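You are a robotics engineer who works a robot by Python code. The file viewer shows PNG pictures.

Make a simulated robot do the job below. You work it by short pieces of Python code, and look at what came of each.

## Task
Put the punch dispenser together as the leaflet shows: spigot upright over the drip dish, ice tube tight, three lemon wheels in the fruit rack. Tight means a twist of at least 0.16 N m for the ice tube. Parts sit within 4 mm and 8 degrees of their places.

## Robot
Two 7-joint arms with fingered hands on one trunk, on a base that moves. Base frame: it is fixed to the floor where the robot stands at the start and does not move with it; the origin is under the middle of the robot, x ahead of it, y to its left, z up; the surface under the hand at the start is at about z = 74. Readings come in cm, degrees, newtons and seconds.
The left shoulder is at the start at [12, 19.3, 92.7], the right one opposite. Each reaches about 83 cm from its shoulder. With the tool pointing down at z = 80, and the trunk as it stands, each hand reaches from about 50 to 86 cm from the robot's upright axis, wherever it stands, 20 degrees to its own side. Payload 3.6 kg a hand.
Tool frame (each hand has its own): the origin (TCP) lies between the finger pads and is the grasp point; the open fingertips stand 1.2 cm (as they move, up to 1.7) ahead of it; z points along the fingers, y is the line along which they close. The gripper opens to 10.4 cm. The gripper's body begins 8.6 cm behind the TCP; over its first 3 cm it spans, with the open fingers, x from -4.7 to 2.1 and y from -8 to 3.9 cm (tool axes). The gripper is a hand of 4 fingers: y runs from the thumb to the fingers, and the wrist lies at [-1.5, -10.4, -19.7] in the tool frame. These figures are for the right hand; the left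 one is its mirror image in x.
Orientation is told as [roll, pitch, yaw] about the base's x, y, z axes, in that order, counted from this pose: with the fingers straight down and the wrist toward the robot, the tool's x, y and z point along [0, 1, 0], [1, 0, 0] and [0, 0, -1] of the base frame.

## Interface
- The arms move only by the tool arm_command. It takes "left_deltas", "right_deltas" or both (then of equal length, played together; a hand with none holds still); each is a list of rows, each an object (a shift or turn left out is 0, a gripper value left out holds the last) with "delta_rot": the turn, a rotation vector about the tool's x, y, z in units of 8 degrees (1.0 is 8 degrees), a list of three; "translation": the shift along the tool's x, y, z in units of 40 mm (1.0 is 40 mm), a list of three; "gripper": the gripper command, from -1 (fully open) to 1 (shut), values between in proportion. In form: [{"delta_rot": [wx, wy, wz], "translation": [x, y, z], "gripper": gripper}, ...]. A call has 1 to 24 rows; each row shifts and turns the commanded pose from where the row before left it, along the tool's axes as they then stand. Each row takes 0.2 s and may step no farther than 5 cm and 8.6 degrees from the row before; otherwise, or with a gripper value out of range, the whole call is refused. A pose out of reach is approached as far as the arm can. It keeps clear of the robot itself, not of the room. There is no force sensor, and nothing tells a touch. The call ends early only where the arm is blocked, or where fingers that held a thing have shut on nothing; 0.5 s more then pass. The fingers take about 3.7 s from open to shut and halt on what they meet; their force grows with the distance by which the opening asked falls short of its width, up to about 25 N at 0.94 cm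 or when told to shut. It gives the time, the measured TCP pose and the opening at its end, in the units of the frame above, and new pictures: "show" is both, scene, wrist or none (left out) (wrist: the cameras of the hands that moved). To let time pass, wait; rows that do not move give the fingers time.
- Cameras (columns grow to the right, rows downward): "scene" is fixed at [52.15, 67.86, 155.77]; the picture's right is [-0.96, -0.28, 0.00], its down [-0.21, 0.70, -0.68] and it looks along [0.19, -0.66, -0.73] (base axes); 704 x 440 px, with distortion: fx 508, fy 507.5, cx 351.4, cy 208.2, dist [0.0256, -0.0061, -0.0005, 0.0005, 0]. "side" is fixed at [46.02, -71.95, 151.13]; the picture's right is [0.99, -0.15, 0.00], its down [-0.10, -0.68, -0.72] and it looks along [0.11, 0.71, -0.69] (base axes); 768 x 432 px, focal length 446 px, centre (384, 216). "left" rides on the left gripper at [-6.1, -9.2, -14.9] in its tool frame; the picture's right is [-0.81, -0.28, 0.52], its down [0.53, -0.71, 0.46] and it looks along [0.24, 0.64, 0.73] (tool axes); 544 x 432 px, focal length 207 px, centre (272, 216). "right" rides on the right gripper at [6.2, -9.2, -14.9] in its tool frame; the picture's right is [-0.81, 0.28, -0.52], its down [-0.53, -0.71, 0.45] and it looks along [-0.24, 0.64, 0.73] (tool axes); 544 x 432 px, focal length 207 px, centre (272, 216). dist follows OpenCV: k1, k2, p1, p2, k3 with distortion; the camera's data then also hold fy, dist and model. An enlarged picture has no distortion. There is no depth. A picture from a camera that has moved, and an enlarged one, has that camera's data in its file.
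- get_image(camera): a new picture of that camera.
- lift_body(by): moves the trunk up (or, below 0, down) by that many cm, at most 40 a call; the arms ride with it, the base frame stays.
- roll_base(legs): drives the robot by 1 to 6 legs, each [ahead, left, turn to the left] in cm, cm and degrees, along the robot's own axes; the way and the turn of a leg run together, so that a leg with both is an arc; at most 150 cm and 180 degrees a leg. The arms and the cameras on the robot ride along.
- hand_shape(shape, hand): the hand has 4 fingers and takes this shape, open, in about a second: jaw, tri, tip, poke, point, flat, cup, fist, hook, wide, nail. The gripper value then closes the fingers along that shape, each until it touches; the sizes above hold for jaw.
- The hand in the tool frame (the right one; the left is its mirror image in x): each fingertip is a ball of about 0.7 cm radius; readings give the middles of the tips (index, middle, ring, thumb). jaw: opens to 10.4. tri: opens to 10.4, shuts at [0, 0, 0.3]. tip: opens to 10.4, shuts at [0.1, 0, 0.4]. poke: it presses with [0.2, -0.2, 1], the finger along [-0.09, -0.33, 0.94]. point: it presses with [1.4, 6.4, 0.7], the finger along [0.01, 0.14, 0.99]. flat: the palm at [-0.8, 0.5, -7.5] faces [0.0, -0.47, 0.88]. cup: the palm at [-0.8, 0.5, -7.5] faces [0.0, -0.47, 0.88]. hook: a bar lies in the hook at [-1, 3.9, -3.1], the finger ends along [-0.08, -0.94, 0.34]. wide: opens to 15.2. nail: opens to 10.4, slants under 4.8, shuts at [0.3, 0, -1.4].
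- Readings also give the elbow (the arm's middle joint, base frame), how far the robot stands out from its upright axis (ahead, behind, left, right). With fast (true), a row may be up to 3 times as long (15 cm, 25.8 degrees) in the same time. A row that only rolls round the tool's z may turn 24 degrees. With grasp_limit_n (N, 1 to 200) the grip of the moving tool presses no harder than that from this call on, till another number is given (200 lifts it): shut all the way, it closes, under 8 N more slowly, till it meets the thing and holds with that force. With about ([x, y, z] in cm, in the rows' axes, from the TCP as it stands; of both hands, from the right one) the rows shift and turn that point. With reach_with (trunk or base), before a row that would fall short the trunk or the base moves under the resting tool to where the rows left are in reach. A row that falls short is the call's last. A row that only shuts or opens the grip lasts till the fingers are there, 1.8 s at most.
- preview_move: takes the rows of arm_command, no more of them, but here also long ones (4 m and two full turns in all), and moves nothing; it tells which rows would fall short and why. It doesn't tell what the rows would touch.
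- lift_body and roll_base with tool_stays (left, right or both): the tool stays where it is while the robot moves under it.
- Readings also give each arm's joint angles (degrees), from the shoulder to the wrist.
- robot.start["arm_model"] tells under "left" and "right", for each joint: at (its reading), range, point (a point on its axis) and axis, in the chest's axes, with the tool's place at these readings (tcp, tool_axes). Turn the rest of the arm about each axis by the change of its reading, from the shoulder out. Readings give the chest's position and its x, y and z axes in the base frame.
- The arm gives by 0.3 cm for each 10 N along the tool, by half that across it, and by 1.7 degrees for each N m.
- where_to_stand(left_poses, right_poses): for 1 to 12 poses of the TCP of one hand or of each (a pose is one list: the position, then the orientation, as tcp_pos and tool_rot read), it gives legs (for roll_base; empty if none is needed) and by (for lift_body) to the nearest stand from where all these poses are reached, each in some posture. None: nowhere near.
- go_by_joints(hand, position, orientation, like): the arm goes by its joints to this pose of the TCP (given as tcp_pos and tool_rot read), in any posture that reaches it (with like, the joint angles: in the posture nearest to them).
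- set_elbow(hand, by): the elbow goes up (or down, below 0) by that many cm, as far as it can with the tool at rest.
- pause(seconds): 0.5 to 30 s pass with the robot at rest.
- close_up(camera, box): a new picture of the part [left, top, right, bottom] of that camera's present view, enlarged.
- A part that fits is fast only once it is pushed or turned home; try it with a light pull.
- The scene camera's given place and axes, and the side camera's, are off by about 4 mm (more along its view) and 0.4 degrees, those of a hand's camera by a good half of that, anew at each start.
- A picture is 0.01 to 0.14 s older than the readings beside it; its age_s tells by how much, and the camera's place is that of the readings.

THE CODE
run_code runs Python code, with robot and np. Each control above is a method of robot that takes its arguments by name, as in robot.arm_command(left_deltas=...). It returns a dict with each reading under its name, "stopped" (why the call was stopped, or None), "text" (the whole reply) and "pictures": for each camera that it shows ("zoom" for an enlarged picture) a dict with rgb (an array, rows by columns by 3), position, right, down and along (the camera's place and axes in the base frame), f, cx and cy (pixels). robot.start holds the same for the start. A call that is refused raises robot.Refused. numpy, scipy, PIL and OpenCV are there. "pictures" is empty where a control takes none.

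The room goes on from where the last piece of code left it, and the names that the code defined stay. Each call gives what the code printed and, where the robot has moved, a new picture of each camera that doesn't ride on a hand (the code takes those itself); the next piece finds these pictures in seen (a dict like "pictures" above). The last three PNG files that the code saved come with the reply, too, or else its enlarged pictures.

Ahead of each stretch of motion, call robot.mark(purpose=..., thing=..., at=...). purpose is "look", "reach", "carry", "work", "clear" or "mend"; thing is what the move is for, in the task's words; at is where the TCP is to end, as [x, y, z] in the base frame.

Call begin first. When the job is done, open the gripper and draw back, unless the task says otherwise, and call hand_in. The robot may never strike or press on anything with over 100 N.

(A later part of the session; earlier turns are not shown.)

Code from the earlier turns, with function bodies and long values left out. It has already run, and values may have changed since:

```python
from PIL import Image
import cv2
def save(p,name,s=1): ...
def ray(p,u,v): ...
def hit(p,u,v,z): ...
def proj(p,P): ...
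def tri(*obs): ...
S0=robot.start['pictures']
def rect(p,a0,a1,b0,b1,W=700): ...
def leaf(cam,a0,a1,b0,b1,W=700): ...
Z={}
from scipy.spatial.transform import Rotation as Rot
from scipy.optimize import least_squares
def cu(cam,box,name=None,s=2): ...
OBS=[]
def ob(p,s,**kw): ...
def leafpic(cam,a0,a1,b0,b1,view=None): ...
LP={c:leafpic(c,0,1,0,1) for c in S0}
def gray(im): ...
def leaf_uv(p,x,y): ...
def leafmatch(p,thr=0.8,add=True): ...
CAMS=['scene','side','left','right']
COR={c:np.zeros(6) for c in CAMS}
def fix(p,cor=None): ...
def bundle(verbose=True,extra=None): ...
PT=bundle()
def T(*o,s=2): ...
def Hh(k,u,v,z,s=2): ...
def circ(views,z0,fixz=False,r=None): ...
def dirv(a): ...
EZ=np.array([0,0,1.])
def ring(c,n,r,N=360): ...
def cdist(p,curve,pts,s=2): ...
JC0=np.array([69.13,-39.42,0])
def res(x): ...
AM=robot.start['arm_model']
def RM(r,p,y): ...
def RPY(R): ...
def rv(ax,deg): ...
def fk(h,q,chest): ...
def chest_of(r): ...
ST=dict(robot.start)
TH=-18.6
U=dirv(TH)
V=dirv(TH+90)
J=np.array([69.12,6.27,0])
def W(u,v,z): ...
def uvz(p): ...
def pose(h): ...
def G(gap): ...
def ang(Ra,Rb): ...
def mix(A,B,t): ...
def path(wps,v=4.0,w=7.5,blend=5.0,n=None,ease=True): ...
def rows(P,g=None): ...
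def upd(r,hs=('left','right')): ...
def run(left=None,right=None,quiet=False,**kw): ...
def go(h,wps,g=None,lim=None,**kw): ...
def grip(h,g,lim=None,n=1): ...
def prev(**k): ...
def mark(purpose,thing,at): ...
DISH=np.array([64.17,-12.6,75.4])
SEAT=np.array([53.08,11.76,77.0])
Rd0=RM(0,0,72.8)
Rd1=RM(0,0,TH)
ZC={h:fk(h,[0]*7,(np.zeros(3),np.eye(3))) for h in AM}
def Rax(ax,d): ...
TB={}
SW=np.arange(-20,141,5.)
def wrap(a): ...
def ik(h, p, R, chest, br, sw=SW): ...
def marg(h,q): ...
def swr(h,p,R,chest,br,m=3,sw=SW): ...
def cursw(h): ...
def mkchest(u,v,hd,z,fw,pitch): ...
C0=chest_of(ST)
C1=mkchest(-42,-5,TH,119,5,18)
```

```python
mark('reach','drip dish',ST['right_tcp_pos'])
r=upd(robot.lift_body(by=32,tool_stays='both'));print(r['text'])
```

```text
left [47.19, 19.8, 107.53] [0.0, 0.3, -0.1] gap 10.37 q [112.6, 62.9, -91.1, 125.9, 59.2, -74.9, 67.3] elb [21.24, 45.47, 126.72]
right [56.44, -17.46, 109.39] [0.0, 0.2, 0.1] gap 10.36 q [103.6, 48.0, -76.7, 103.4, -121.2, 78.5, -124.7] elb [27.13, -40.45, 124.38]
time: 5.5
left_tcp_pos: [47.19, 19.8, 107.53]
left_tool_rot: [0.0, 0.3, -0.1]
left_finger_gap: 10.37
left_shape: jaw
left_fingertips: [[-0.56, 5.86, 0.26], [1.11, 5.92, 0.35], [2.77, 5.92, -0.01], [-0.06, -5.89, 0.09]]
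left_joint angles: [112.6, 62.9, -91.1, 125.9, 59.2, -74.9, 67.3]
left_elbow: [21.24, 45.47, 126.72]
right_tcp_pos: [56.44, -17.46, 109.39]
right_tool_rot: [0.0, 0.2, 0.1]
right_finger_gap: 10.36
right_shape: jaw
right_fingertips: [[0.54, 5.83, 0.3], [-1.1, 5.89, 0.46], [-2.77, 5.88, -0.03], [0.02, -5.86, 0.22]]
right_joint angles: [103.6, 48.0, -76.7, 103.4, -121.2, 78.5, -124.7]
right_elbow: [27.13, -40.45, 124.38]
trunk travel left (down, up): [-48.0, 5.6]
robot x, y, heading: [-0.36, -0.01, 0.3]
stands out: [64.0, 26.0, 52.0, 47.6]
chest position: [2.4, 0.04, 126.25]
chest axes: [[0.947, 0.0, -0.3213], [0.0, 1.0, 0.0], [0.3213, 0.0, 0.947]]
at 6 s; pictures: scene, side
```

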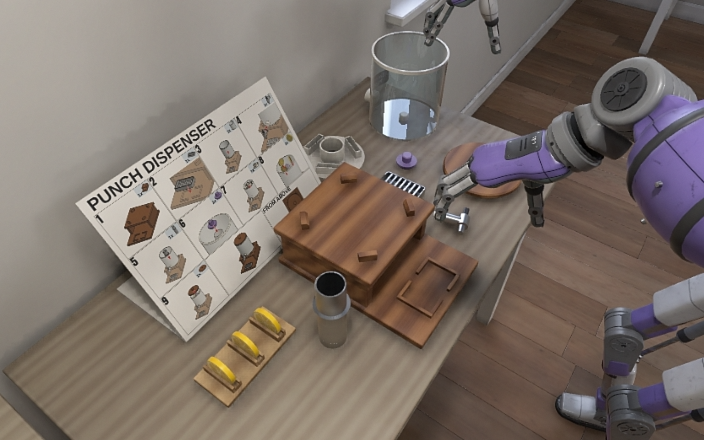

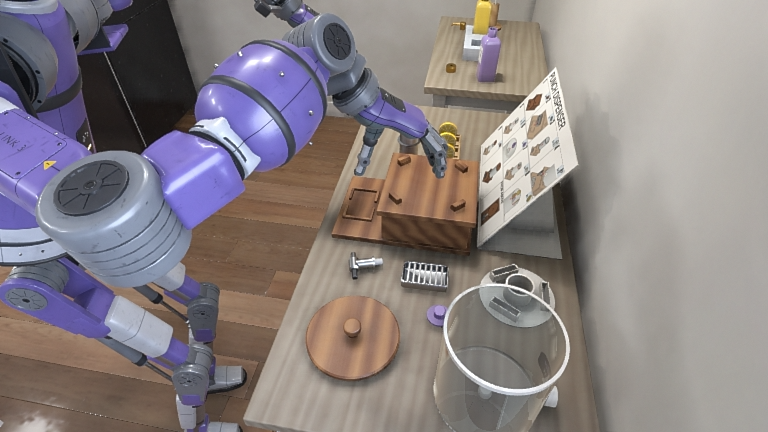

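```python
def jarpose(c,z,y,pit=20): return np.array([c[0],c[1],z])+8.8*dirv(y),RM(0,pit,y)
KEY=[('right','dish',DISH,Rd0),('right','seat',SEAT,Rd1),
 ('right','jar0_120',*jarpose(JC0,89,120)),('right','jar0_140',*jarpose(JC0,89,140)),('right','jar1_-60',*jarpose(J,103,-60)),('right','jar1_-40',*jarpose(J,103,-40)),
 ('right','spig',[51.9,-7.2,75.1],RM(0,0,87)),('right','spig1',W(-13,0,87.8),rv(U,-90)@RM(0,-12,TH+90)),
 ('left','spigL',[51.9,-7.2,75.1],RM(0,0,87)),('left','spigL1',W(-13,0,87.8),rv(U,-90)@RM(0,-12,TH+90)),
 ('right','rack',[82.5,-20,76.8],RM(0,0,-10)),('right','high',J+110*EZ,RM(0,0,20)),('right','lid',[47.2,-24.8,78],RM(0,0,30)),
 ('left','tube',[67.6,25.7,88],RM(0,0,-40)),('left','tubehi',J+121*EZ,RM(0,0,-40)),('left','tubehi0',J+121*EZ,RM(0,0,0)),('left','t40',J+99*EZ,RM(0,0,40)),('left','t-160',J+99*EZ,RM(0,0,-160)),
 ('left','lem3',[82.4,38.6,79],RM(0,0,TH-90)),('left','lem3t',[81.7,38.8,78.8],rv(V,-30)@RM(0,0,TH-90))]
for u,v in[(-44,-8),(-42,-4),(-40,-4),(-40,-8),(-38,-4),(-40,0)]:
    C=mkchest(u,v,TH,126.25,2.76,18.7);print(u,v,W(u,v,0),[(n,swr(h,p,R,C,-1)) for h,n,p,R in KEY])
print(robot.where_to_stand(right_poses=[[*p,*RPY(R)] for h,n,p,R in KEY if h=='right'],left_poses=[[*p,*RPY(R)] for h,n,p,R in KEY if n in('tube','tubehi','t40','lem3t')])['text'])
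for c in seen: seen[c]['cam']=c
print('knee',T((seen['scene'],628,330),(seen['side'],188,375),s=1))
Z['sc_lid']=cu('scene',[435,130,535,235],'a.png')
```

```text
-44 -8 [24.87 12.72  0.  ] [('dish', '-20..125'), ('seat', '-20..115'), ('jar0_120', '40..135'), ('jar0_140', '50..135'), ('jar1_-60', '70..140'), ('jar1_-40', '50..140'), ('spig', '-15..130'), ('spig1', '--'), ('spigL', '--'), ('spigL1', '5..125'), ('rack', '-20..140'), ('high', '30..140'), ('lid', '-20..135'), ('tube', '-20..115'), ('tubehi', '55..120'), ('tubehi0', '90..130'), ('t40', '100..140'), ('t-160', '50..130'), ('lem3', 'far'), ('lem3t', '-20..115')]
-42 -4 [28.04 15.88  0.  ] [('dish', '-20..130'), ('seat', '-20..105'), ('jar0_120', '45..135'), ('jar0_140', '55..130'), ('jar1_-60', '70..140'), ('jar1_-40', '60..140'), ('spig', '0..130'), ('spig1', '--'), ('spigL', '--'), ('spigL1', '-5..125*'), ('rack', '-20..140'), ('high', '35..140'), ('lid', '-20..130'), ('tube', '-15..115'), ('tubehi', '60..125'), ('tubehi0', '95..135'), ('t40', '100..140'), ('t-160', '50..130'), ('lem3', '-20..130'), ('lem3t', '-20..120')]
-40 -4 [29.93 15.24  0.  ] [('dish', '-20..130'), ('seat', '-20..100'), ('jar0_120', '50..130'), ('jar0_140', '60..130'), ('jar1_-60', '75..140'), ('jar1_-40', '65..140'), ('spig', '0..130'), ('spig1', '--'), ('spigL', '--'), ('spigL1', '-5..110'), ('rack', '-20..140'), ('high', '40..140'), ('lid', '-15..135'), ('tube', '-15..115'), ('tubehi', '65..125'), ('tubehi0', '100..135'), ('t40', '100..140'), ('t-160', '45..130'), ('lem3', '0..135'), ('lem3t', '-20..120')]
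-40 -8 [28.66 11.45  0.  ] [('dish', '-20..130'), ('seat', '-20..105'), ('jar0_120', '50..130'), ('jar0_140', '55..130'), ('jar1_-60', '75..140'), ('jar1_-40', '60..140'), ('spig', '-15..130'), ('spig1', '--'), ('spigL', '--'), ('spigL1', '5..125'), ('rack', '-20..135'), ('high', '40..140'), ('lid', '-20..135'), ('tube', '-15..115'), ('tubehi', '60..115'), ('tubehi0', '95..130'), ('t40', '100..140'), ('t-160', '50..135'), ('lem3', '-20..135'), ('lem3t', '-20..120')]
-38 -4 [31.83 14.6   0.  ] [('dish', '-20..130'), ('seat', '-20..95'), ('jar0_120', '50..130'), ('jar0_140', '60..130'), ('jar1_-60', '75..140'), ('jar1_-40', '65..140'), ('spig', '0..130'), ('spig1', '--'), ('spigL', '--'), ('spigL1', '-5..120*'), ('rack', '-20..135'), ('high', '45..140'), ('lid', '-10..135'), ('tube', '--'), ('tubehi', '65..125'), ('tubehi0', '100..135'), ('t40', '100..140'), ('t-160', '45..130'), ('lem3', '10..135'), ('lem3t', '-15..120')]
-40 0 [31.21 19.03  0.  ] [('dish', '-20..130'), ('seat', '-20..95'), ('jar0_120', '50..130'), ('jar0_140', '55..130'), ('jar1_-60', '75..140'), ('jar1_-40', '65..140'), ('spig', '10..135'), ('spig1', '90..110'), ('spigL', 'far'), ('spigL1', '-15..120*'), ('rack', '-20..140'), ('high', '40..140'), ('lid', '-10..135'), ('tube', '-15..115'), ('tubehi', '65..130'), ('tubehi0', '100..140'), ('t40', '100..140'), ('t-160', '45..130'), ('lem3', '5..130'), ('lem3t', '-20..120')]
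legs: [[30.0, 15.0, 0.0]]
by: -10.0
knee (array([  5.08, -11.32,  44.61]), [0.09, 0.09])
at 6 s; pictures: scene, side, a.png
```

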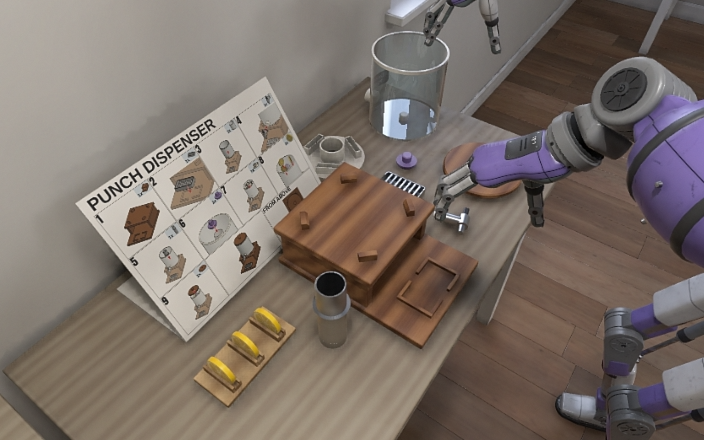

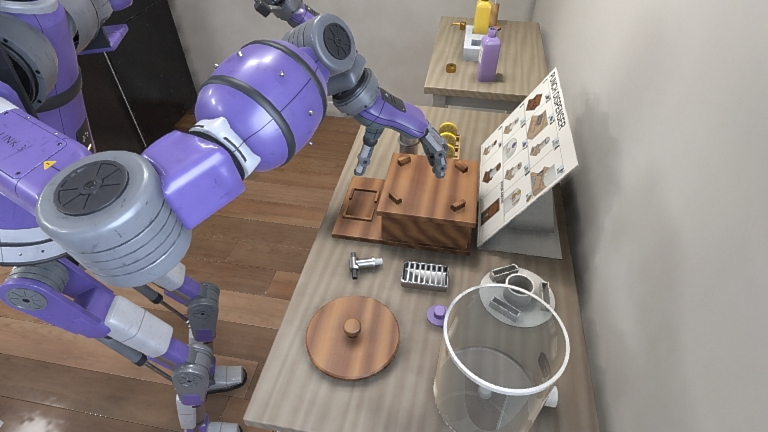

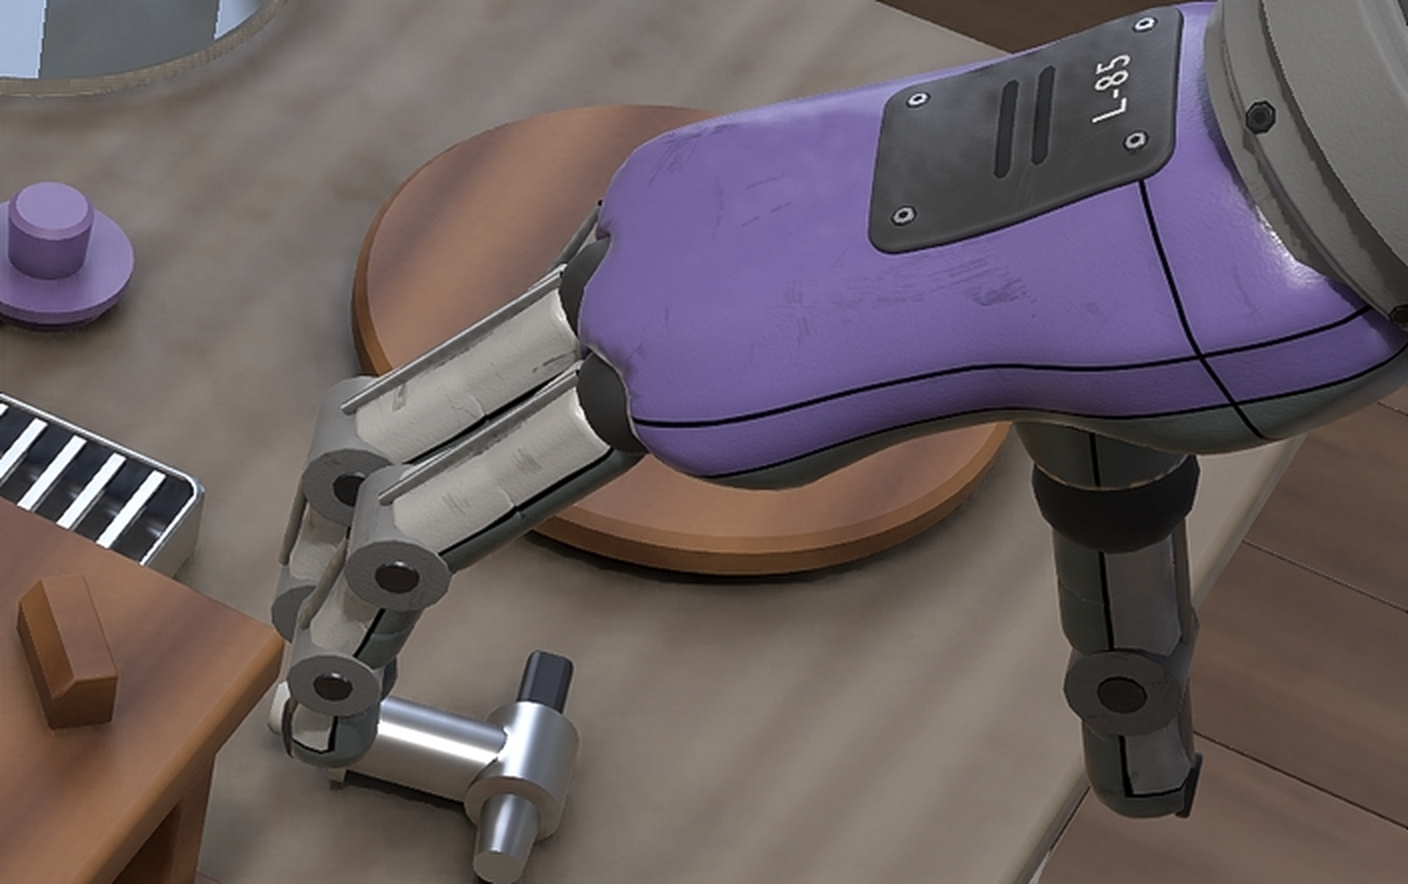

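```python
def leg(P,hd):
    x,y,h0=ST['robot x, y, heading'];d=rv(EZ,-h0)@(np.array([P[0]-x,P[1]-y,0]));t=np.radians(hd-h0)
    M=np.eye(2) if abs(t)<1e-6 else np.array([[np.sin(t),-(1-np.cos(t))],[1-np.cos(t),np.sin(t)]])/t
    a,l=np.linalg.solve(M,d[:2]);return [float(a),float(l),float(hd-h0)]
print('lid',circ([('si_lid',2,[(374,440),(760,90),(1127,410),(750,754),(500,685),(1020,664),(480,205),(1040,200)]),('sc_lid',2,[(367,300),(740,537),(600,520),(880,513),(940,480)])],75.5))
L=leg(W(-44,-7,0),TH);print(L)
mark('reach','drip dish',W(13,-24.8,109.4))
r=upd(robot.roll_base(legs=[L]));print(ST['robot x, y, heading'],ST['chest position'],uvz([*ST['robot x, y, heading'][:2],0]))
```

```text
lid (array([ 47.22, -24.92,  75.39,   8.86]), 0.095)
[23.149872101810345, 17.647898113935234, -18.900000000000002]
left [77.26, 16.57, 107.54] [0.1, 0.1, -18.7] gap 10.37 q [112.7, 63.0, -91.0, 125.9, 59.3, -75.0, 67.3] elb [60.73, 49.54, 126.89]
right [73.84, -21.8, 109.54] [0.1, 0.0, -18.9] gap 10.36 q [103.8, 48.0, -76.6, 103.5, -121.2, 78.5, -124.7] elb [38.87, -34.24, 124.34]
[26.0, 13.3, -18.6] [28.6, 12.26, 126.22] [-43.11  -7.09   0.  ]
at 8 s; pictures: scene, side
```

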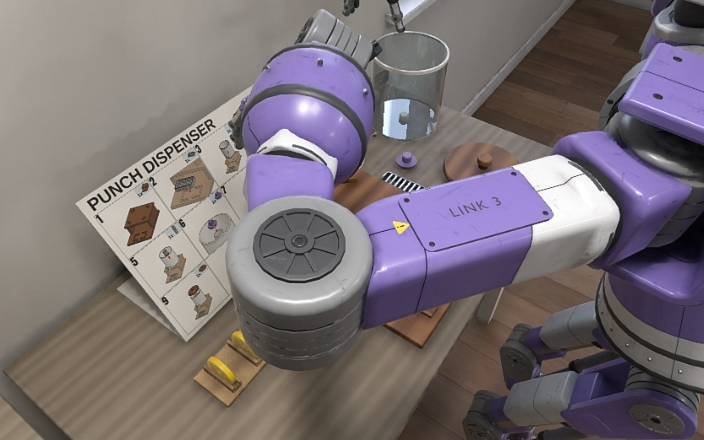

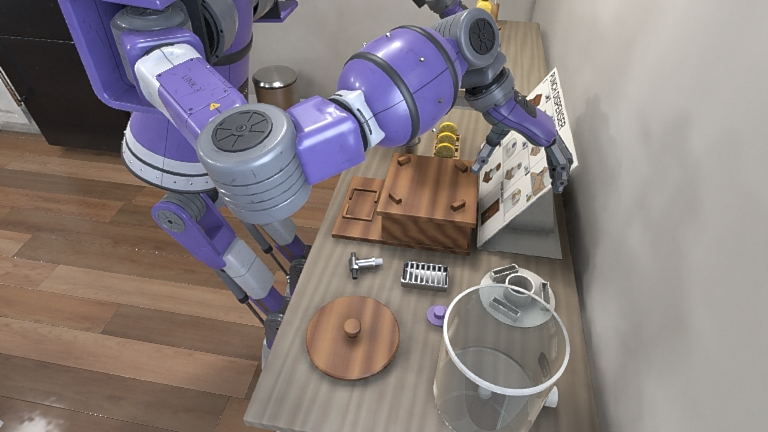

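```python
C=chest_of(ST)
def jsim(h,p,R,sw,br=-1):
    q1=ik(h,p,R,chest_of(ST),br,[sw])[0][0];q0=np.array(ST[h+'_joint angles']);print('q1',q1)
    for t in np.linspace(0,1,9):
        x,Rr,P,A=fk(h,q0+(q1-q0)*t,chest_of(ST));print(uvz(x),'wrist',uvz(P[5]),'elb',uvz(P[3]))
    return q1
q1=jsim('right',DISH+13*EZ,Rd0,55)
print(uvz(S0['scene']['position']),uvz(S0['side']['position']))
for y in(-30,-60,-90):
  for pk in (W(-14,38,92),W(-18,42,88)):
    print(y,swr('left',pk,RM(0,0,y),C,-1),[uvz(e) for e in ik('left',pk,RM(0,0,y),C,-1,[20,50,80])[1]])
```

```text
q1 [ 53.84  37.77 -41.03  93.93  80.93 -78.23 -58.11]
[ 13.55 -24.98 109.6 ] wrist [  3.09 -26.45 129.32] elb [-15.66 -47.92 124.27]
[  9.37 -12.43 110.57] wrist [  3.68 -26.37 127.11] elb [-15.47 -47.44 121.91]
[  7.85  -5.31 118.43] wrist [  4.15 -26.43 124.78] elb [-15.56 -46.97 119.5 ]
[ 11.92  -6.   126.62] wrist [  4.47 -26.64 122.32] elb [-15.92 -46.5  117.06]
[ 19.69 -12.61 127.88] wrist [  4.63 -26.99 119.73] elb [-16.57 -46.03 114.64]
[ 25.61 -20.24 119.48] wrist [  4.6  -27.49 117.01] elb [-17.5  -45.57 112.25]
[ 24.47 -24.18 105.23] wrist [  4.36 -28.14 114.16] elb [-18.71 -45.11 109.95]
[ 15.16 -23.04  92.82] wrist [  3.86 -28.94 111.2 ] elb [-20.2  -44.65 107.75]
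[  1.33 -19.47  88.41] wrist [  3.08 -29.87 108.13] elb [-21.95 -44.2  105.71]
[-35.73  52.96 155.77] [  3.06 -81.5  151.13]
-30 5..100 [array([-41.66,  24.11,  96.86]), array([-49.68,  31.13, 103.5 ]), array([-52.51,  37.43, 113.98])]
-30 0..105 [array([-42.97,  23.36,  96.74]), array([-51.29,  29.15, 102.77]), array([-54.62,  35.25, 112.29])]
-60 25..100 [array([-38.83,  27.65,  98.42]), array([-46.18,  33.95, 104.62]), array([-48.88,  39.32, 114.42])]
-60 25..105 [array([-40.31,  27.41,  98.36]), array([-47.69,  32.65, 103.93]), array([-50.61,  37.82, 112.73])]
-90 40..105 [array([-35.22,  30.13, 100.2 ]), array([-41.51,  36.17, 105.88]), array([-43.72,  40.95, 114.84])]
-90 45..110 [array([-36.92,  30.21, 100.11]), array([-43.14,  35.29, 105.16]), array([-45.46,  39.87, 113.13])]
at 8 s; pictures: none, as the robot has not moved
```

```python
pa=W(-2,-19.4,92);q1=jsim('right',pa,Rd0,55)
mark('reach','drip dish',DISH)
upd(robot.hand_shape(shape='tri',hand='right'),['right']);print(ST['right_fingertips'])
try:
    r=upd(robot.go_by_joints(hand='right',position=pa.tolist(),orientation=RPY(Rd0).tolist(),like=q1.tolist()));print(ST['time'],ST['chest position'])
except robot.Refused as e: print('refused',e)
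```

```text
q1 [ 51.01  41.62 -37.3  105.92  81.47 -81.04 -50.45]
[ 13.55 -24.98 109.6 ] wrist [  3.09 -26.45 129.32] elb [-15.66 -47.92 124.27]
[  8.72 -12.06 110.86] wrist [  3.11 -26.28 127.19] elb [-15.67 -47.64 121.83]
[  6.37  -4.95 119.22] wrist [  3.02 -26.28 125.04] elb [-15.97 -47.38 119.37]
[  9.72  -5.77 127.88] wrist [  2.82 -26.45 122.88] elb [-16.55 -47.12 116.93]
[ 17.03 -12.25 129.51] wrist [  2.5  -26.79 120.7 ] elb [-17.41 -46.88 114.53]
[ 22.74 -19.37 121.52] wrist [  2.05 -27.3  118.49] elb [-18.55 -46.64 112.22]
[ 21.52 -22.83 107.86] wrist [  1.45 -27.98 116.26] elb [-19.97 -46.42 110.02]
[ 12.12 -21.85  96.08] wrist [  0.69 -28.81 114.  ] elb [-21.65 -46.21 107.97]
[ -2.   -19.41  92.01] wrist [ -0.25 -29.81 111.73] elb [-23.57 -46.   106.11]
right [73.81, -21.8, 109.58] [0.1, -0.1, -18.9] gap 10.2 q [103.8, 48.0, -76.6, 103.5, -121.2, 78.5, -124.7] elb [38.87, -34.24, 124.34]
[[0.84, 5.74, 0.27], [-0.9, 5.88, 0.46], [-2.43, -0.62, -5.16], [0.0, -6.03, 0.2]]
left [77.23, 16.57, 107.59] [0.1, 0.0, -18.7] gap 10.37 q [112.7, 63.0, -91.0, 125.9, 59.3, -75.0, 67.3] elb [60.73, 49.54, 126.89]
right [60.97, -11.48, 91.93] [-0.1, 0.2, 72.8] gap 10.2 q [51.1, 41.2, -37.2, 105.8, 81.0, -81.3, -50.3] elb [31.93, -29.92, 105.99]
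13.7 [28.56, 12.26, 126.22]
at 14 s; pictures: scene, side
```

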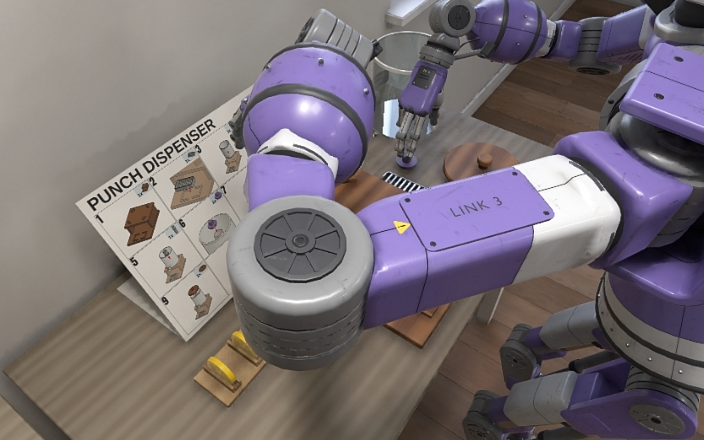

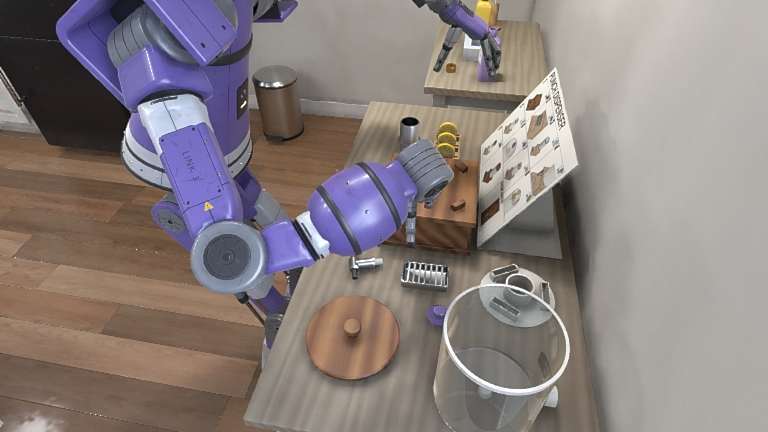

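```python
def img(c):
    p=robot.get_image(camera=c)['pictures'][c];p['cam']=c;return p
def zoomat(c,P,rad,name=None,s=2,view=None):
    v=view or (S0[c] if c in('scene','side') else img(c));P=np.array(P,float)
    uv=proj(fix(v),P)[0];d=(P-v['position'])@v['along'];h=rad*v['f']/d;H,Wd=v['rgb'].shape[:2]
    return cu(c,[max(0,uv[0]-h),max(0,uv[1]-h),min(Wd,uv[0]+h),min(H,uv[1]+h)],name,s)
def over(p,name,pts=(),curves=(),s=2):
    im=np.array(Image.fromarray(p['rgb']).resize((int(p['rgb'].shape[1]*s),int(p['rgb'].shape[0]*s)),Image.LANCZOS))
    for c in curves: cv2.polylines(im,[np.round((proj(fix(p),c)*s-0.5)*16).astype(np.int32)],False,(0,255,0),1,cv2.LINE_AA,4)
    for P in pts:
        u,v=proj(fix(p),P)[0]*s-0.5
        if abs(u)<5000 and abs(v)<5000: cv2.drawMarker(im,(int(round(u)),int(round(v))),(255,0,0),cv2.MARKER_CROSS,9,1)
    if name: save(im,name)
    return im
vr=img('right');vl=img('left')
over(vr,'a.png',PT.values());over(vl,'b.png',PT.values())
```

```text
at 14 s; pictures: a.png, b.png
```

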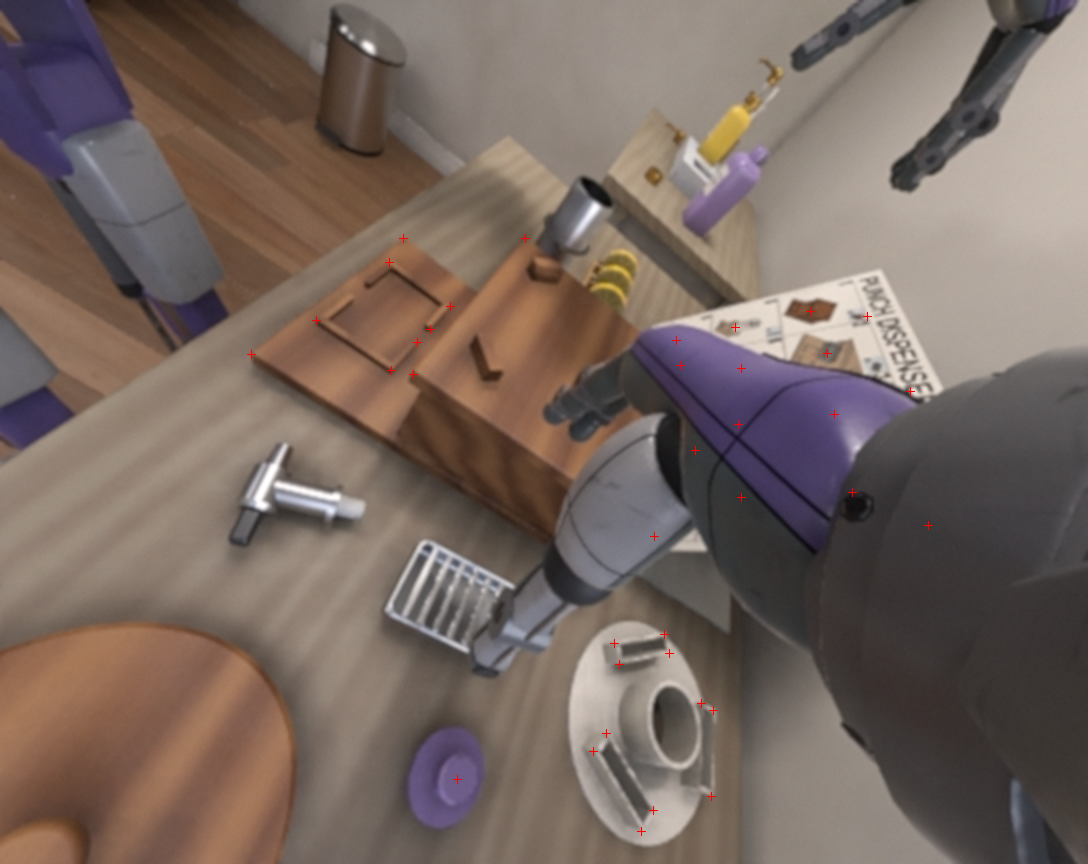

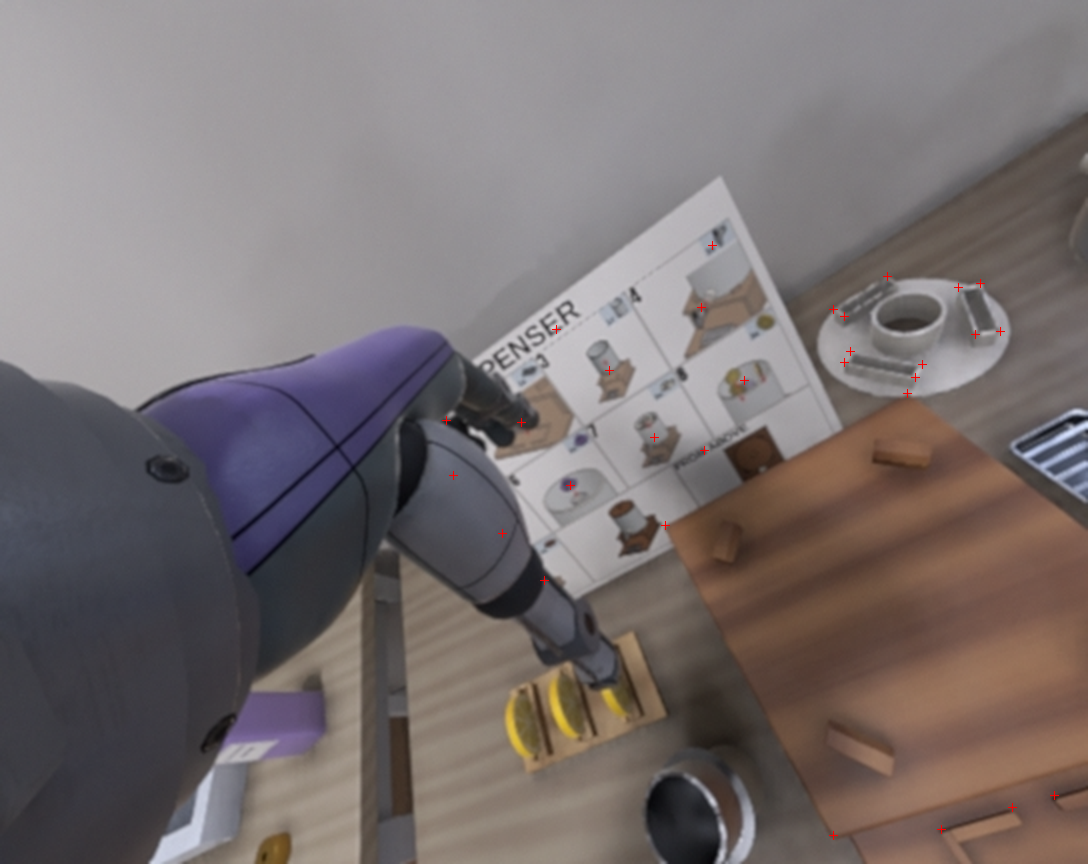

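```python
Z['r2_f']=cu('right',[145,120,240,195],'a.png')
Z['r2_k']=cu('right',[200,300,370,430],'b.png')
Z['l2_k']=cu('left',[405,130,510,205],'c.png')
LP['l2']=leafpic('left',0.3,1,0,0.8,vl);print(leafmatch(LP['l2'],0.9))
LP['r2']=leafpic('right',0,0.55,0,0.65,vr);print(leafmatch(LP['r2'],0.9))
for h,v in(('left',vl),('right',vr)):
    p,R=pose(h);print(R.T@(v['position']-p),R.T@v['along'])
```

```text
{'L3': 0.98, 'L4': 0.99, 'L6': 0.98, 'L7': 0.92, 'L8': 0.96, 'L9': 1.0, 'L10': 0.99, 'L12': 0.98}
{'L1': 0.97, 'L2': 0.97, 'L5': 0.98, 'L11': 0.98}
[ -5.93  -9.27 -14.98] [0.24 0.65 0.72]
[  6.03  -9.29 -15.  ] [-0.24  0.64  0.72]
at 14 s; pictures: a.png, b.png, c.png
```

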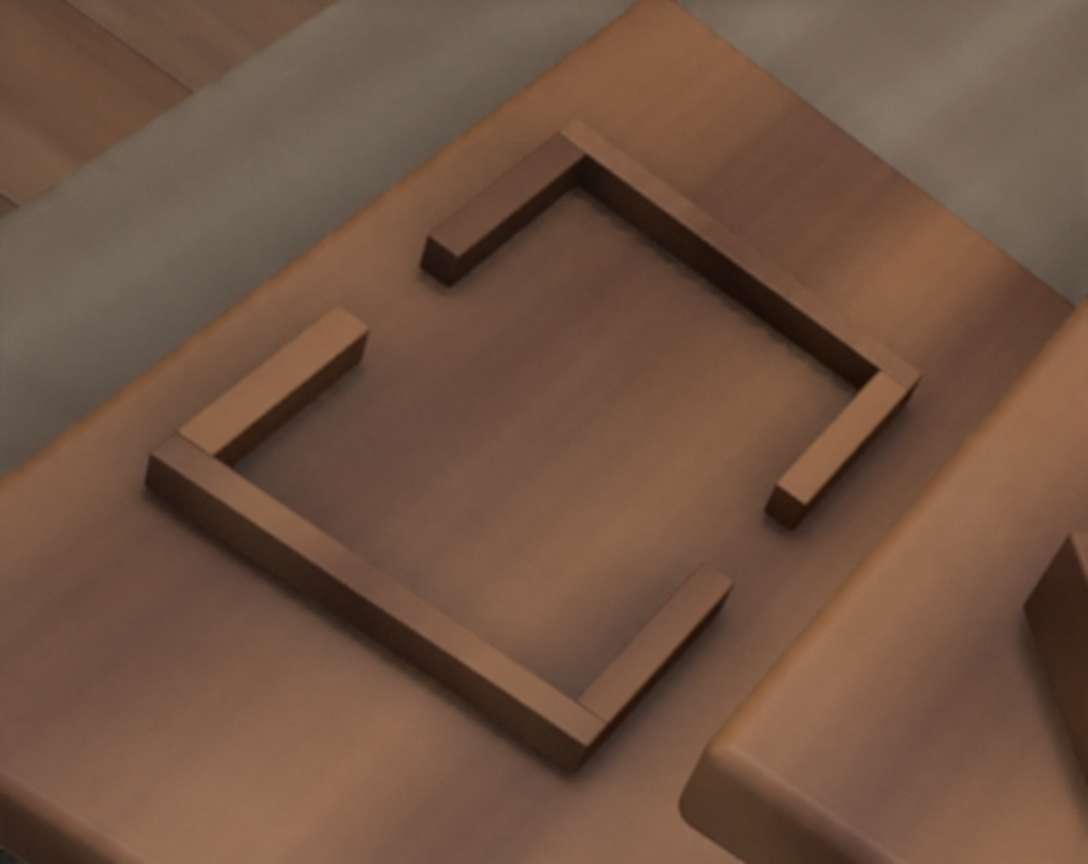

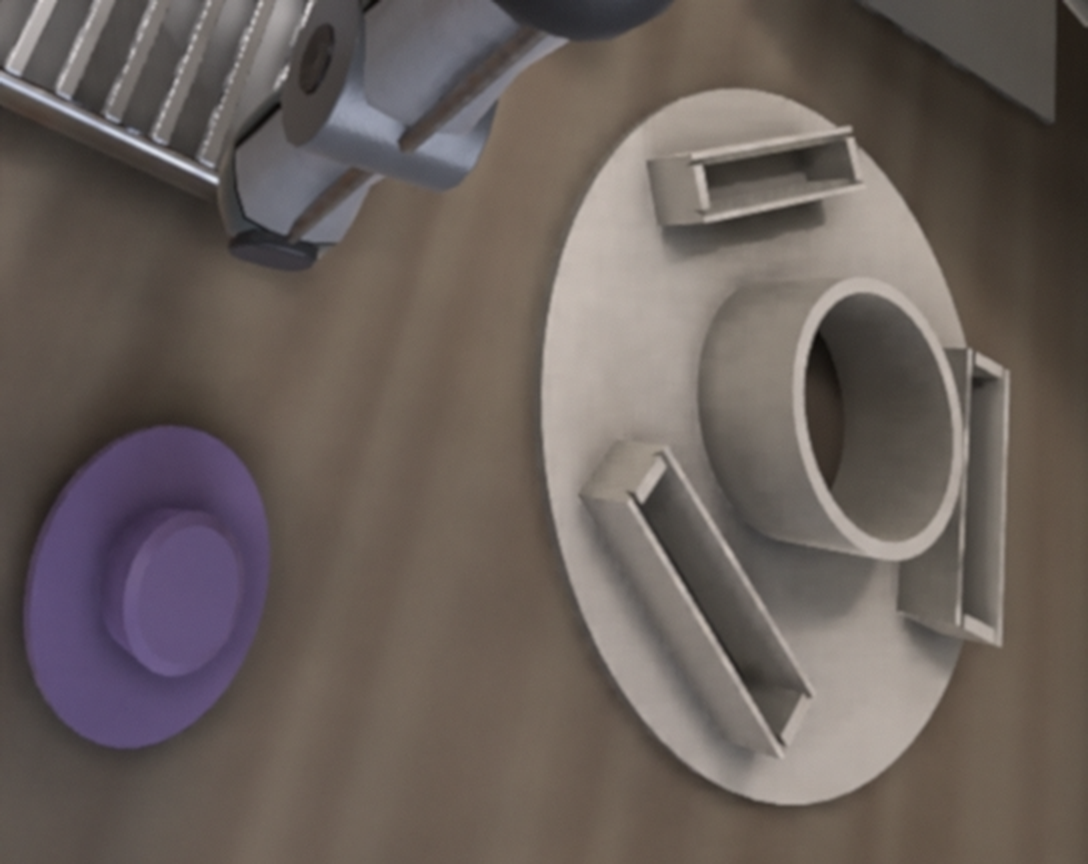

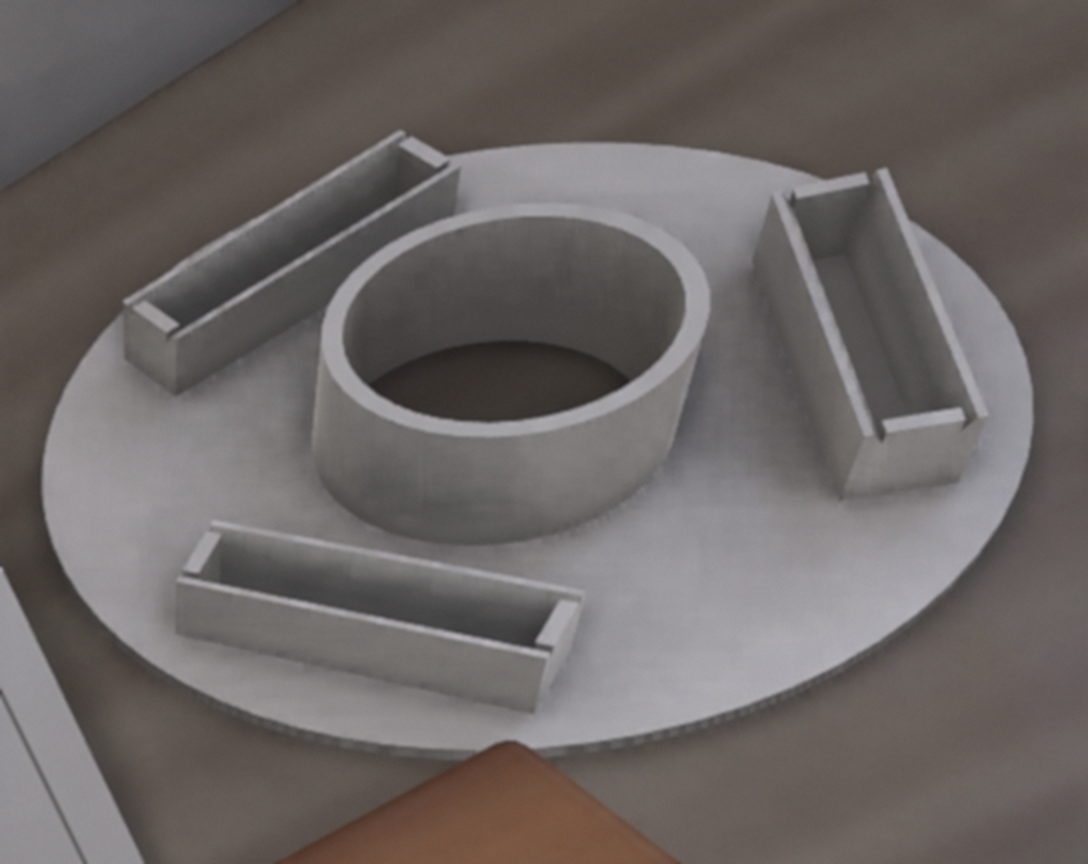

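```python
OBS[:]=[o for o in OBS if not(o[0] is LP['l2'] and o[1] in('L9','L7'))]
ob(Z['r2_f'],2,fFL=(577,119),fBL=(921,374),fFR=(151,454),fBR=(586,746),eBL=(805,505),eBR=(733,581))
ob(Z['r2_k'],2,Amo=(690,152),Apo=(850,127),Api=(864,187),Ami=(703,224),Bpi=(969,347),Bpo=(1011,370),Bmo=(1001,647),Cmi=(667,445),Cmo=(627,498),Cpi=(817,694),Cpo=(781,758),cap=(188,594))
ob(Z['l2_k'],2,Bmo=(401,130),Bpo=(122,302),Bpi=(177,340),Cpi=(773,194),Cpo=(887,168),Cmo=(988,415),Cmi=(864,435),Api=(212,520),Apo=(176,580),Ami=(585,593),Amo=(546,656))
for h in('left','right'):
    R=RM(*robot.start[h+'_tool_rot']);print(R.T@(S0[h]['position']-robot.start[h+'_tcp_pos']))
EP=1;EPT={0:np.zeros(3),1:np.zeros(3)}
for p in(Z['r2_f'],Z['r2_k'],Z['l2_k'],LP['l2'],LP['r2'],vl,vr): p['ep']=1
def tag(p,c):
    p['cam']=c
    if c in('left','right'): p['ep']=EP;p['tool']=pose(c)
    return p
def img(c): return tag(robot.get_image(camera=c)['pictures'][c],c)
def cu(cam,box,name=None,s=2):
    p=tag(robot.close_up(camera=cam,box=[int(round(x)) for x in box])['pictures']['zoom'],cam)
    if name: save(p,name,s)
    return p
PIV=np.array([65.,0,0])
def fix(p,cor=None,ept=None):
    c=COR[p['cam']] if cor is None else cor;e=(ept or EPT)[p.get('ep',0)];E=Rax(EZ,e[2])
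    R=np.stack([p['right'],p['down'],p['along']],1).astype(float)
    Uu,_,Vt=np.linalg.svd(R);R=Uu@Vt
    R2=E@R@Rot.from_rotvec(np.radians(c[3:])).as_matrix()
    q=dict(p);q['position']=PIV+E@(np.array(p['position'])+R@c[:3]-PIV)+[e[0],e[1],0];q['right'],q['down'],q['along']=R2.T
    return q
def bundle(verbose=True,es=(.6,.6,.5)):
    names=sorted({n for _,n,_,_ in OBS}); names=[n for n in names if sum(m==n for _,m,_,_ in OBS)>1]
    X0=np.array([tri(*[(fix(p),u,v) for p,m,u,v in OBS if m==n])[0] for n in names])
    pics={}
    for p,n,u,v in OBS:
        if n in names: pics.setdefault(id(p),(p,[],[]));pics[id(p)][1].append(names.index(n));pics[id(p)][2].append((u,v))
    key=lambda p:(p['cam'],)+tuple(np.round(p['position'],0))
    poses=sorted({key(p) for p,_,_ in pics.values() if p['cam'] in('left','right')})
    eps=[e for e in EPT if e!=EP];n1=24+3*len(eps);n0=n1+6*len(poses)
    def res(x,det=False):
        C=x[:24].reshape(4,6);Q=x[n1:n0].reshape(-1,6);X=x[n0:].reshape(-1,3);r=[]
        ept={e:x[24+3*i:27+3*i] for i,e in enumerate(eps)};ept[EP]=np.zeros(3)
        for p,ii,uv in pics.values():
            c=C[CAMS.index(p['cam'])]
            if p['cam'] in('left','right'): c=c+Q[poses.index(key(p))]
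            e=(proj(fix(p,c,ept),X[ii])-np.array(uv))
            if det: print(p['cam'],len(ii),round(float(np.sqrt((e**2).mean())),2),round(float(abs(e).max()),2),end=' | ')
            r.append(e.ravel()/0.5)
        for i,c in enumerate(CAMS):
            s=np.array([.3,.3,.5,.3,.3,.3])*(1 if i<2 else 0.55); r.append(C[i]/s)
        r.append((Q/np.array([.04,.04,.04,.08,.08,.08])).ravel())
        r.append((x[24:n1].reshape(-1,3)/np.array(es)).ravel())
        D=dict(zip(names,X))
        for grp in (['fBR','fFR','fFL','fBL','eBL','eBR'],['Amo','Apo','Api','Ami','Bpi','Bpo','Bmo','Cmi','Cmo','Cpi','Cpo']):
            z=np.array([D[n][2] for n in grp]); r.append((z-z.mean())/0.03)
        if det: print('\nQ',Q)
        return np.concatenate(r)
    x0=np.concatenate([np.concatenate([COR[c] for c in CAMS])]+[EPT[e] for e in eps]+[np.zeros(n0-n1),X0.ravel()])
    s=least_squares(res,x0,loss='soft_l1',f_scale=2)
    for i,c in enumerate(CAMS): COR[c]=s.x[6*i:6*i+6]
    for i,e in enumerate(eps): EPT[e]=s.x[24+3*i:27+3*i]
    sd=np.sqrt(np.diag(np.linalg.inv(s.jac.T@s.jac)))
    if verbose:
        res(s.x,True)
        for i,c in enumerate(CAMS): print(c,COR[c],sd[6*i:6*i+6])
        print('cost',s.cost,'ept',EPT,sd[24:n1],'pt sd',sd[n0:].reshape(-1,3).mean(0))
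    return dict(zip(names,s.x[n0:].reshape(-1,3)))
P1=bundle(es=(.01,.01,.01));print([(n,P1[n]-PT[n]) for n in('fFR','cap','Bmo','L1')])
P2=bundle();print([(n,P2[n]-PT[n]) for n in('fFR','cap','Bmo','L1')])
```

```text
[ -5.9   -9.19 -14.86]
[  6.11  -9.21 -14.97]
scene 6 0.6 1.29 | side 6 1.38 4.09 | left 6 0.43 0.78 | right 5 0.49 0.91 | scene 13 0.08 0.19 | right 13 0.13 0.27 | left 13 0.11 0.32 | side 13 0.1 0.23 | scene 10 0.32 0.72 | side 12 0.34 0.69 | right 12 0.99 2.66 | left 6 0.13 0.24 | right 4 0.1 0.23 | right 6 0.49 1.35 | right 12 0.59 1.3 | left 11 0.5 1.19 | 
Q [[-0.   -0.01 -0.    0.04  0.01  0.04]
 [ 0.01  0.    0.01  0.02  0.03 -0.02]
 [ 0.01 -0.02 -0.03  0.   -0.05 -0.05]
 [-0.02  0.02  0.02  0.01  0.04 -0.01]]
scene [ 0.14 -0.12  0.09 -0.24  0.12 -0.26] [0.18 0.17 0.23 0.08 0.09 0.09]
side [-0.03 -0.39 -0.04  0.1   0.09  0.01] [0.15 0.18 0.21 0.08 0.09 0.09]
left [ 0.24 -0.05  0.16  0.29  0.19  0.07] [0.11 0.1  0.13 0.11 0.09 0.09]
right [-0.09 -0.06 -0.18  0.05 -0.05 -0.32] [0.09 0.09 0.12 0.09 0.08 0.1 ]
cost 121.84669069135137 ept {0: array([0., 0., 0.]), 1: array([0., 0., 0.])} [0.01 0.01 0.01] pt sd [0.11 0.1  0.18]
[('fFR', array([ 0.01, -0.15,  0.38])), ('cap', array([-0.07,  0.04,  0.43])), ('Bmo', array([-0.2 ,  0.09,  0.43])), ('L1', array([-0.27, -0.13,  0.27]))]
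scene 6 0.6 1.27 | side 6 1.38 4.11 | left 6 0.43 0.78 | right 5 0.49 0.91 | scene 13 0.08 0.19 | right 13 0.13 0.27 | left 13 0.11 0.33 | side 13 0.1 0.23 | scene 10 0.32 0.71 | side 12 0.34 0.69 | right 12 0.99 2.66 | left 6 0.13 0.26 | right 4 0.1 0.22 | right 6 0.49 1.34 | right 12 0.59 1.29 | left 11 0.5 1.2 | 
Q [[ 0.   -0.01 -0.    0.05  0.02  0.04]
 [ 0.01  0.01  0.01  0.01  0.02 -0.02]
 [ 0.01 -0.02 -0.03 -0.   -0.05 -0.05]
 [-0.02  0.02  0.03  0.01  0.04 -0.  ]]
scene [ 0.13 -0.13  0.14 -0.23  0.12 -0.24] [0.19 0.17 0.26 0.08 0.09 0.1 ]
side [-0.03 -0.38 -0.04  0.09  0.1   0.02] [0.16 0.18 0.22 0.08 0.1  0.09]
left [ 0.24 -0.06  0.19  0.31  0.2   0.08] [0.12 0.11 0.14 0.11 0.1  0.1 ]
right [-0.07 -0.06 -0.16  0.03 -0.05 -0.31] [0.1  0.1  0.13 0.09 0.09 0.1 ]
cost 121.68210686550962 ept {0: array([0.02, 0.05, 0.  ]), 1: array([0., 0., 0.])} [0.09 0.09 0.09] pt sd [0.12 0.11 0.18]
[('fFR', array([ 0.04, -0.14,  0.38])), ('cap', array([-0.05,  0.05,  0.43])), ('Bmo', array([-0.18,  0.09,  0.43])), ('L1', array([-0.25, -0.13,  0.26]))]
at 14 s; pictures: none, as the robot has not moved
```

```python
OBS[:]=[o for o in OBS if not(o[0] is Z['si_st'] and o[1]=='eBR')]
PT.update(bundle(es=(.03,.03,.03)))
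def measure():
    global J,TH,U,V,DISH,SEAT,JC0,JZ0,TUBE,RACK,CAP,LID,DY
    for n,o in dict(tBR=[('sc_st',568,30),('si_st',1245,599),('l_st',615,39),('r_st',794,324)],tFR=[('sc_st',968,222),('si_st',528,511),('l_st',795,396),('r_st',385,567)],tFL=[('sc_st',684,569),('si_st',647,90),('l_st',222,546)],tBL=[('sc_st',256,319),('si_st',1262,155),('l_st',191,217),('r_st',530,36)],bFR=[('sc_st',1162,467),('si_st',204,673),('l_st',906,768),('r_st',82,828)],bFL=[('sc_st',910,844),('si_st',356,260),('l_st',322,836)]).items(): PT[n]=T(*o)[0]
    top=np.mean([PT[k] for k in('tBR','tFR','tFL','tBL')],0);J=top*[1,1,0]
    d=PT['tFL']-PT['tFR']+PT['tBL']-PT['tBR']+PT['bFL']-PT['bFR'];TH=np.degrees(np.arctan2(d[1],d[0]))-90;U=dirv(TH);V=dirv(TH+90)
    SEAT=np.mean([PT[k] for k in('fBR','fFR','fFL','fBL')],0)
    print('top',top,TH,'seat',SEAT,uvz(SEAT),[uvz(PT[k]) for k in('fBR','fFL','tFR','tBL','bFR')])
    B=np.array([T(*o)[0] for o in [[('si_dish',434,164),('r_rack',150,594)],[('si_dish',1107,238),('r_rack',367,420)],[('si_dish',384,541),('r_rack',287,731),('sc_rack',1248,689)],[('si_dish',1082,622),('r_rack',489,543),('sc_rack',958,562)]]])
    d=B[1]-B[0]+B[3]-B[2];DY=np.degrees(np.arctan2(d[1],d[0]));print('bars',B.mean(0),DY)
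    zr=B[:,2].mean()+0.2;E=np.array([Hh('si_dish',u,v,zr) for u,v in[(768,178),(733,589),(287,340),(1219,420)]]);print('rim',E,E.mean(0));DISH=E.mean(0)
    x=circ([('sc_jar',1.5,[(306,155),(490,56),(704,170)]),('si_jar',1.5,[(352,255),(530,104),(814,330)])],93)[0];JC0=x[:3]*[1,1,0];JZ0=x[2];print('jar',x,T(('sc_port',911,572),('si_port',313,345)))
    TUBE=circ([('sc_tube',2,[(551,212),(686,99),(820,208),(686,324)]),('l_tube',2,[(294,330),(365,408),(517,245),(460,176),(470,357)])],90)[0];print('tube',TUBE)
    RACK=circ([('sc_rack',2,[(207,265),(335,178),(462,255),(335,343)]),('si_rack',2,[(910,295),(1035,205),(1216,355),(1105,444)]),('l2_k',2,[(322,340),(540,203),(711,295),(490,437)]),('r2_k',2,[(792,400),(862,279),(964,430),(893,559)])],78)[0];print('rack',RACK)
    print('rack in',circ([('l2_k',2,[(343,335),(540,216),(686,297),(490,422)]),('r2_k',2,[(805,400),(863,293),(953,430),(893,542)])],78))
    print('rack disc',circ([('sc_rack',2,[(350,164),(674,380),(620,265),(640,478),(230,601)]),('si_rack',2,[(629,370),(1430,520),(1110,773),(1200,198),(700,217),(800,660)]),('r2_k',2,[(543,400),(730,89),(790,805)])],74.3))
    CAP=PT['cap'];print('cap',CAP)
    LID=circ([('si_lid',2,[(374,440),(760,90),(1127,410),(750,754),(500,685),(1020,664),(480,205),(1040,200)]),('sc_lid',2,[(367,300),(740,537),(600,520),(880,513),(940,480)])],75.5)[0];print('lid',LID)
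measure()
print('rail inner',[uvz(Hh('r2_f',u,v,SEAT[2])) for u,v in[(586,155),(880,370),(213,458),(578,703)]])
print('rail foot',T(('r2_f',573,773),('si_st',490,588)))
```

```text
scene 6 0.6 1.29 | side 5 1.47 3.94 | left 6 0.43 0.79 | right 5 0.49 0.91 | scene 13 0.08 0.2 | right 13 0.13 0.27 | left 13 0.11 0.31 | side 13 0.1 0.22 | scene 10 0.31 0.69 | side 12 0.34 0.7 | right 12 0.99 2.66 | left 6 0.13 0.24 | right 4 0.1 0.22 | right 6 0.49 1.33 | right 12 0.59 1.28 | left 11 0.5 1.2 | 
Q [[-0.   -0.01 -0.    0.04  0.01  0.04]
 [ 0.01  0.    0.01  0.02  0.03 -0.02]
 [ 0.01 -0.02 -0.03  0.01 -0.05 -0.05]
 [-0.02  0.02  0.02  0.01  0.04 -0.01]]
scene [ 0.13 -0.11  0.09 -0.23  0.12 -0.26] [0.18 0.17 0.23 0.08 0.09 0.1 ]
side [-0.02 -0.38 -0.02  0.1   0.09  0.01] [0.15 0.18 0.21 0.08 0.09 0.09]
left [ 0.24 -0.06  0.16  0.29  0.2   0.07] [0.11 0.1  0.13 0.11 0.09 0.09]
right [-0.09 -0.06 -0.18  0.05 -0.05 -0.32] [0.09 0.09 0.12 0.09 0.08 0.1 ]
cost 120.91060750857832 ept {0: array([0., 0., 0.]), 1: array([0., 0., 0.])} [0.03 0.03 0.03] pt sd [0.11 0.1  0.18]
top [69.02  6.18 84.83] -18.716709866691318 seat [53.08 11.63 76.53] [-16.84   0.05  76.53] [array([-13.28,  -5.62,  76.52]), array([-20.4 ,   5.69,  76.55]), array([-10.7 , -11.09,  84.83]), array([10.75, 11.02, 84.84]), array([-21.76, -11.03,  75.7 ])]
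bars [ 64.04 -12.81  76.19] -17.060900831195145
rim [[ 64.76 -10.21  76.39]
 [ 63.21 -15.52  76.39]
 [ 59.29 -11.62  76.39]
 [ 68.68 -14.12  76.39]] [ 63.99 -12.87  76.39]
jar [ 69.04 -39.29  94.02   9.03] (array([ 69.02, -39.29,  75.99]), [0.02, 0.02])
tube [67.56 25.47 90.12  2.17]
rack [ 82.33 -19.89  77.96   2.9 ]
rack in (array([ 82.36, -19.91,  77.93,   2.55]), 0.018)
rack disc (array([ 82.34, -19.88,  74.4 ,   7.78]), 0.047)
cap [ 64.72 -22.78  77.  ]
lid [ 47.26 -24.86  75.83   8.8 ]
rail inner [array([-19.87,   5.16,  76.53]), array([-13.84,   5.16,  76.53]), array([-19.88,  -5.03,  76.53]), array([-13.8 ,  -5.03,  76.53])]
rail foot (array([54.59,  4.63, 76.41]), [0.03, 0.03])
at 14 s; pictures: none, as the robot has not moved
```

```python
TZ=74.1
gd=np.array([64.03,-12.83,75.95]);Rd0=RM(0,0,DY+90);Rd1=RM(0,0,TH)
LPARK=(W(-14,36,94),RM(0,0,-65))
wr=[(gd+9*EZ-0.6*V,Rd0),(gd+2.2*EZ,Rd0)]
prev(right=wr+[(gd,Rd0),(gd+6*EZ,Rd0),(W(-18,-19,82),RM(0,0,45)),(W(-19,-4,81),Rd1),(SEAT+1*EZ,Rd1)],left=[LPARK])
mark('reach','drip dish',gd)
run(right=rows(path([pose('right')]+wr,n=11),G(7.4)),left=rows(path([pose('left'),LPARK],n=11)))
print(ST['right_fingertips'],ST['chest position'])
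vr=img('right');p,R=pose('right');print(R.T@(vr['position']-p),p-wr[-1][0])
def tips(h): p,R=pose(h);return p+np.array(ST[h+'_fingertips'])@R.T
def box(c,e1,e2): return np.array([c+e1+e2,c+e1-e2,c-e1-e2,c-e1+e2,c+e1+e2])
z=zoomat('right',gd,8,view=vr);over(z,'a.png',tips('right'),[box(np.array([64.03,-12.83,76.3]),4.9*dirv(DY),2.8*dirv(DY+90))])
z=zoomat('side',gd+2*EZ,8);over(z,'b.png',tips('right'))
```

```text
every row is in reach
left fingertips at the last pose, as now bent (base frame): [[69.2, 39.3, 93.7], [70.7, 39.9, 93.6], [72.3, 40.5, 94.0], [64.8, 50.1, 93.8]]
right fingertips at the last pose, as now bent (base frame): [[58.9, 10.7, 77.4], [58.4, 8.9, 77.3], [51.7, 9.5, 83.2], [47.5, 13.6, 77.5]]
left [67.25, 44.75, 93.87] [-0.1, -0.1, -65.0] gap 10.37 q [105.5, 110.2, -110.6, 109.8, 119.6, -45.7, -66.4] elb [38.05, 60.97, 125.07]
right [64.06, -12.67, 78.29] [0.2, -0.3, 72.7] gap 7.64 q [48.1, 31.2, -41.7, 78.6, 77.2, -71.1, -72.0] elb [33.88, -25.32, 102.37]
["left joints allow a turn about the tool's z of: [150.0, -30.0]", "right joints allow a turn about the tool's z of: [190.0, -120.0]"]
[[0.91, 4.35, 0.37], [-0.95, 4.43, 0.49], [-2.54, -0.71, -5.46], [0.02, -4.48, 0.32]] [28.57, 12.26, 126.2]
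[  6.12  -9.17 -15.01] [0.03 0.16 0.14]
at 16 s; pictures: scene, side, a.png, b.png
```

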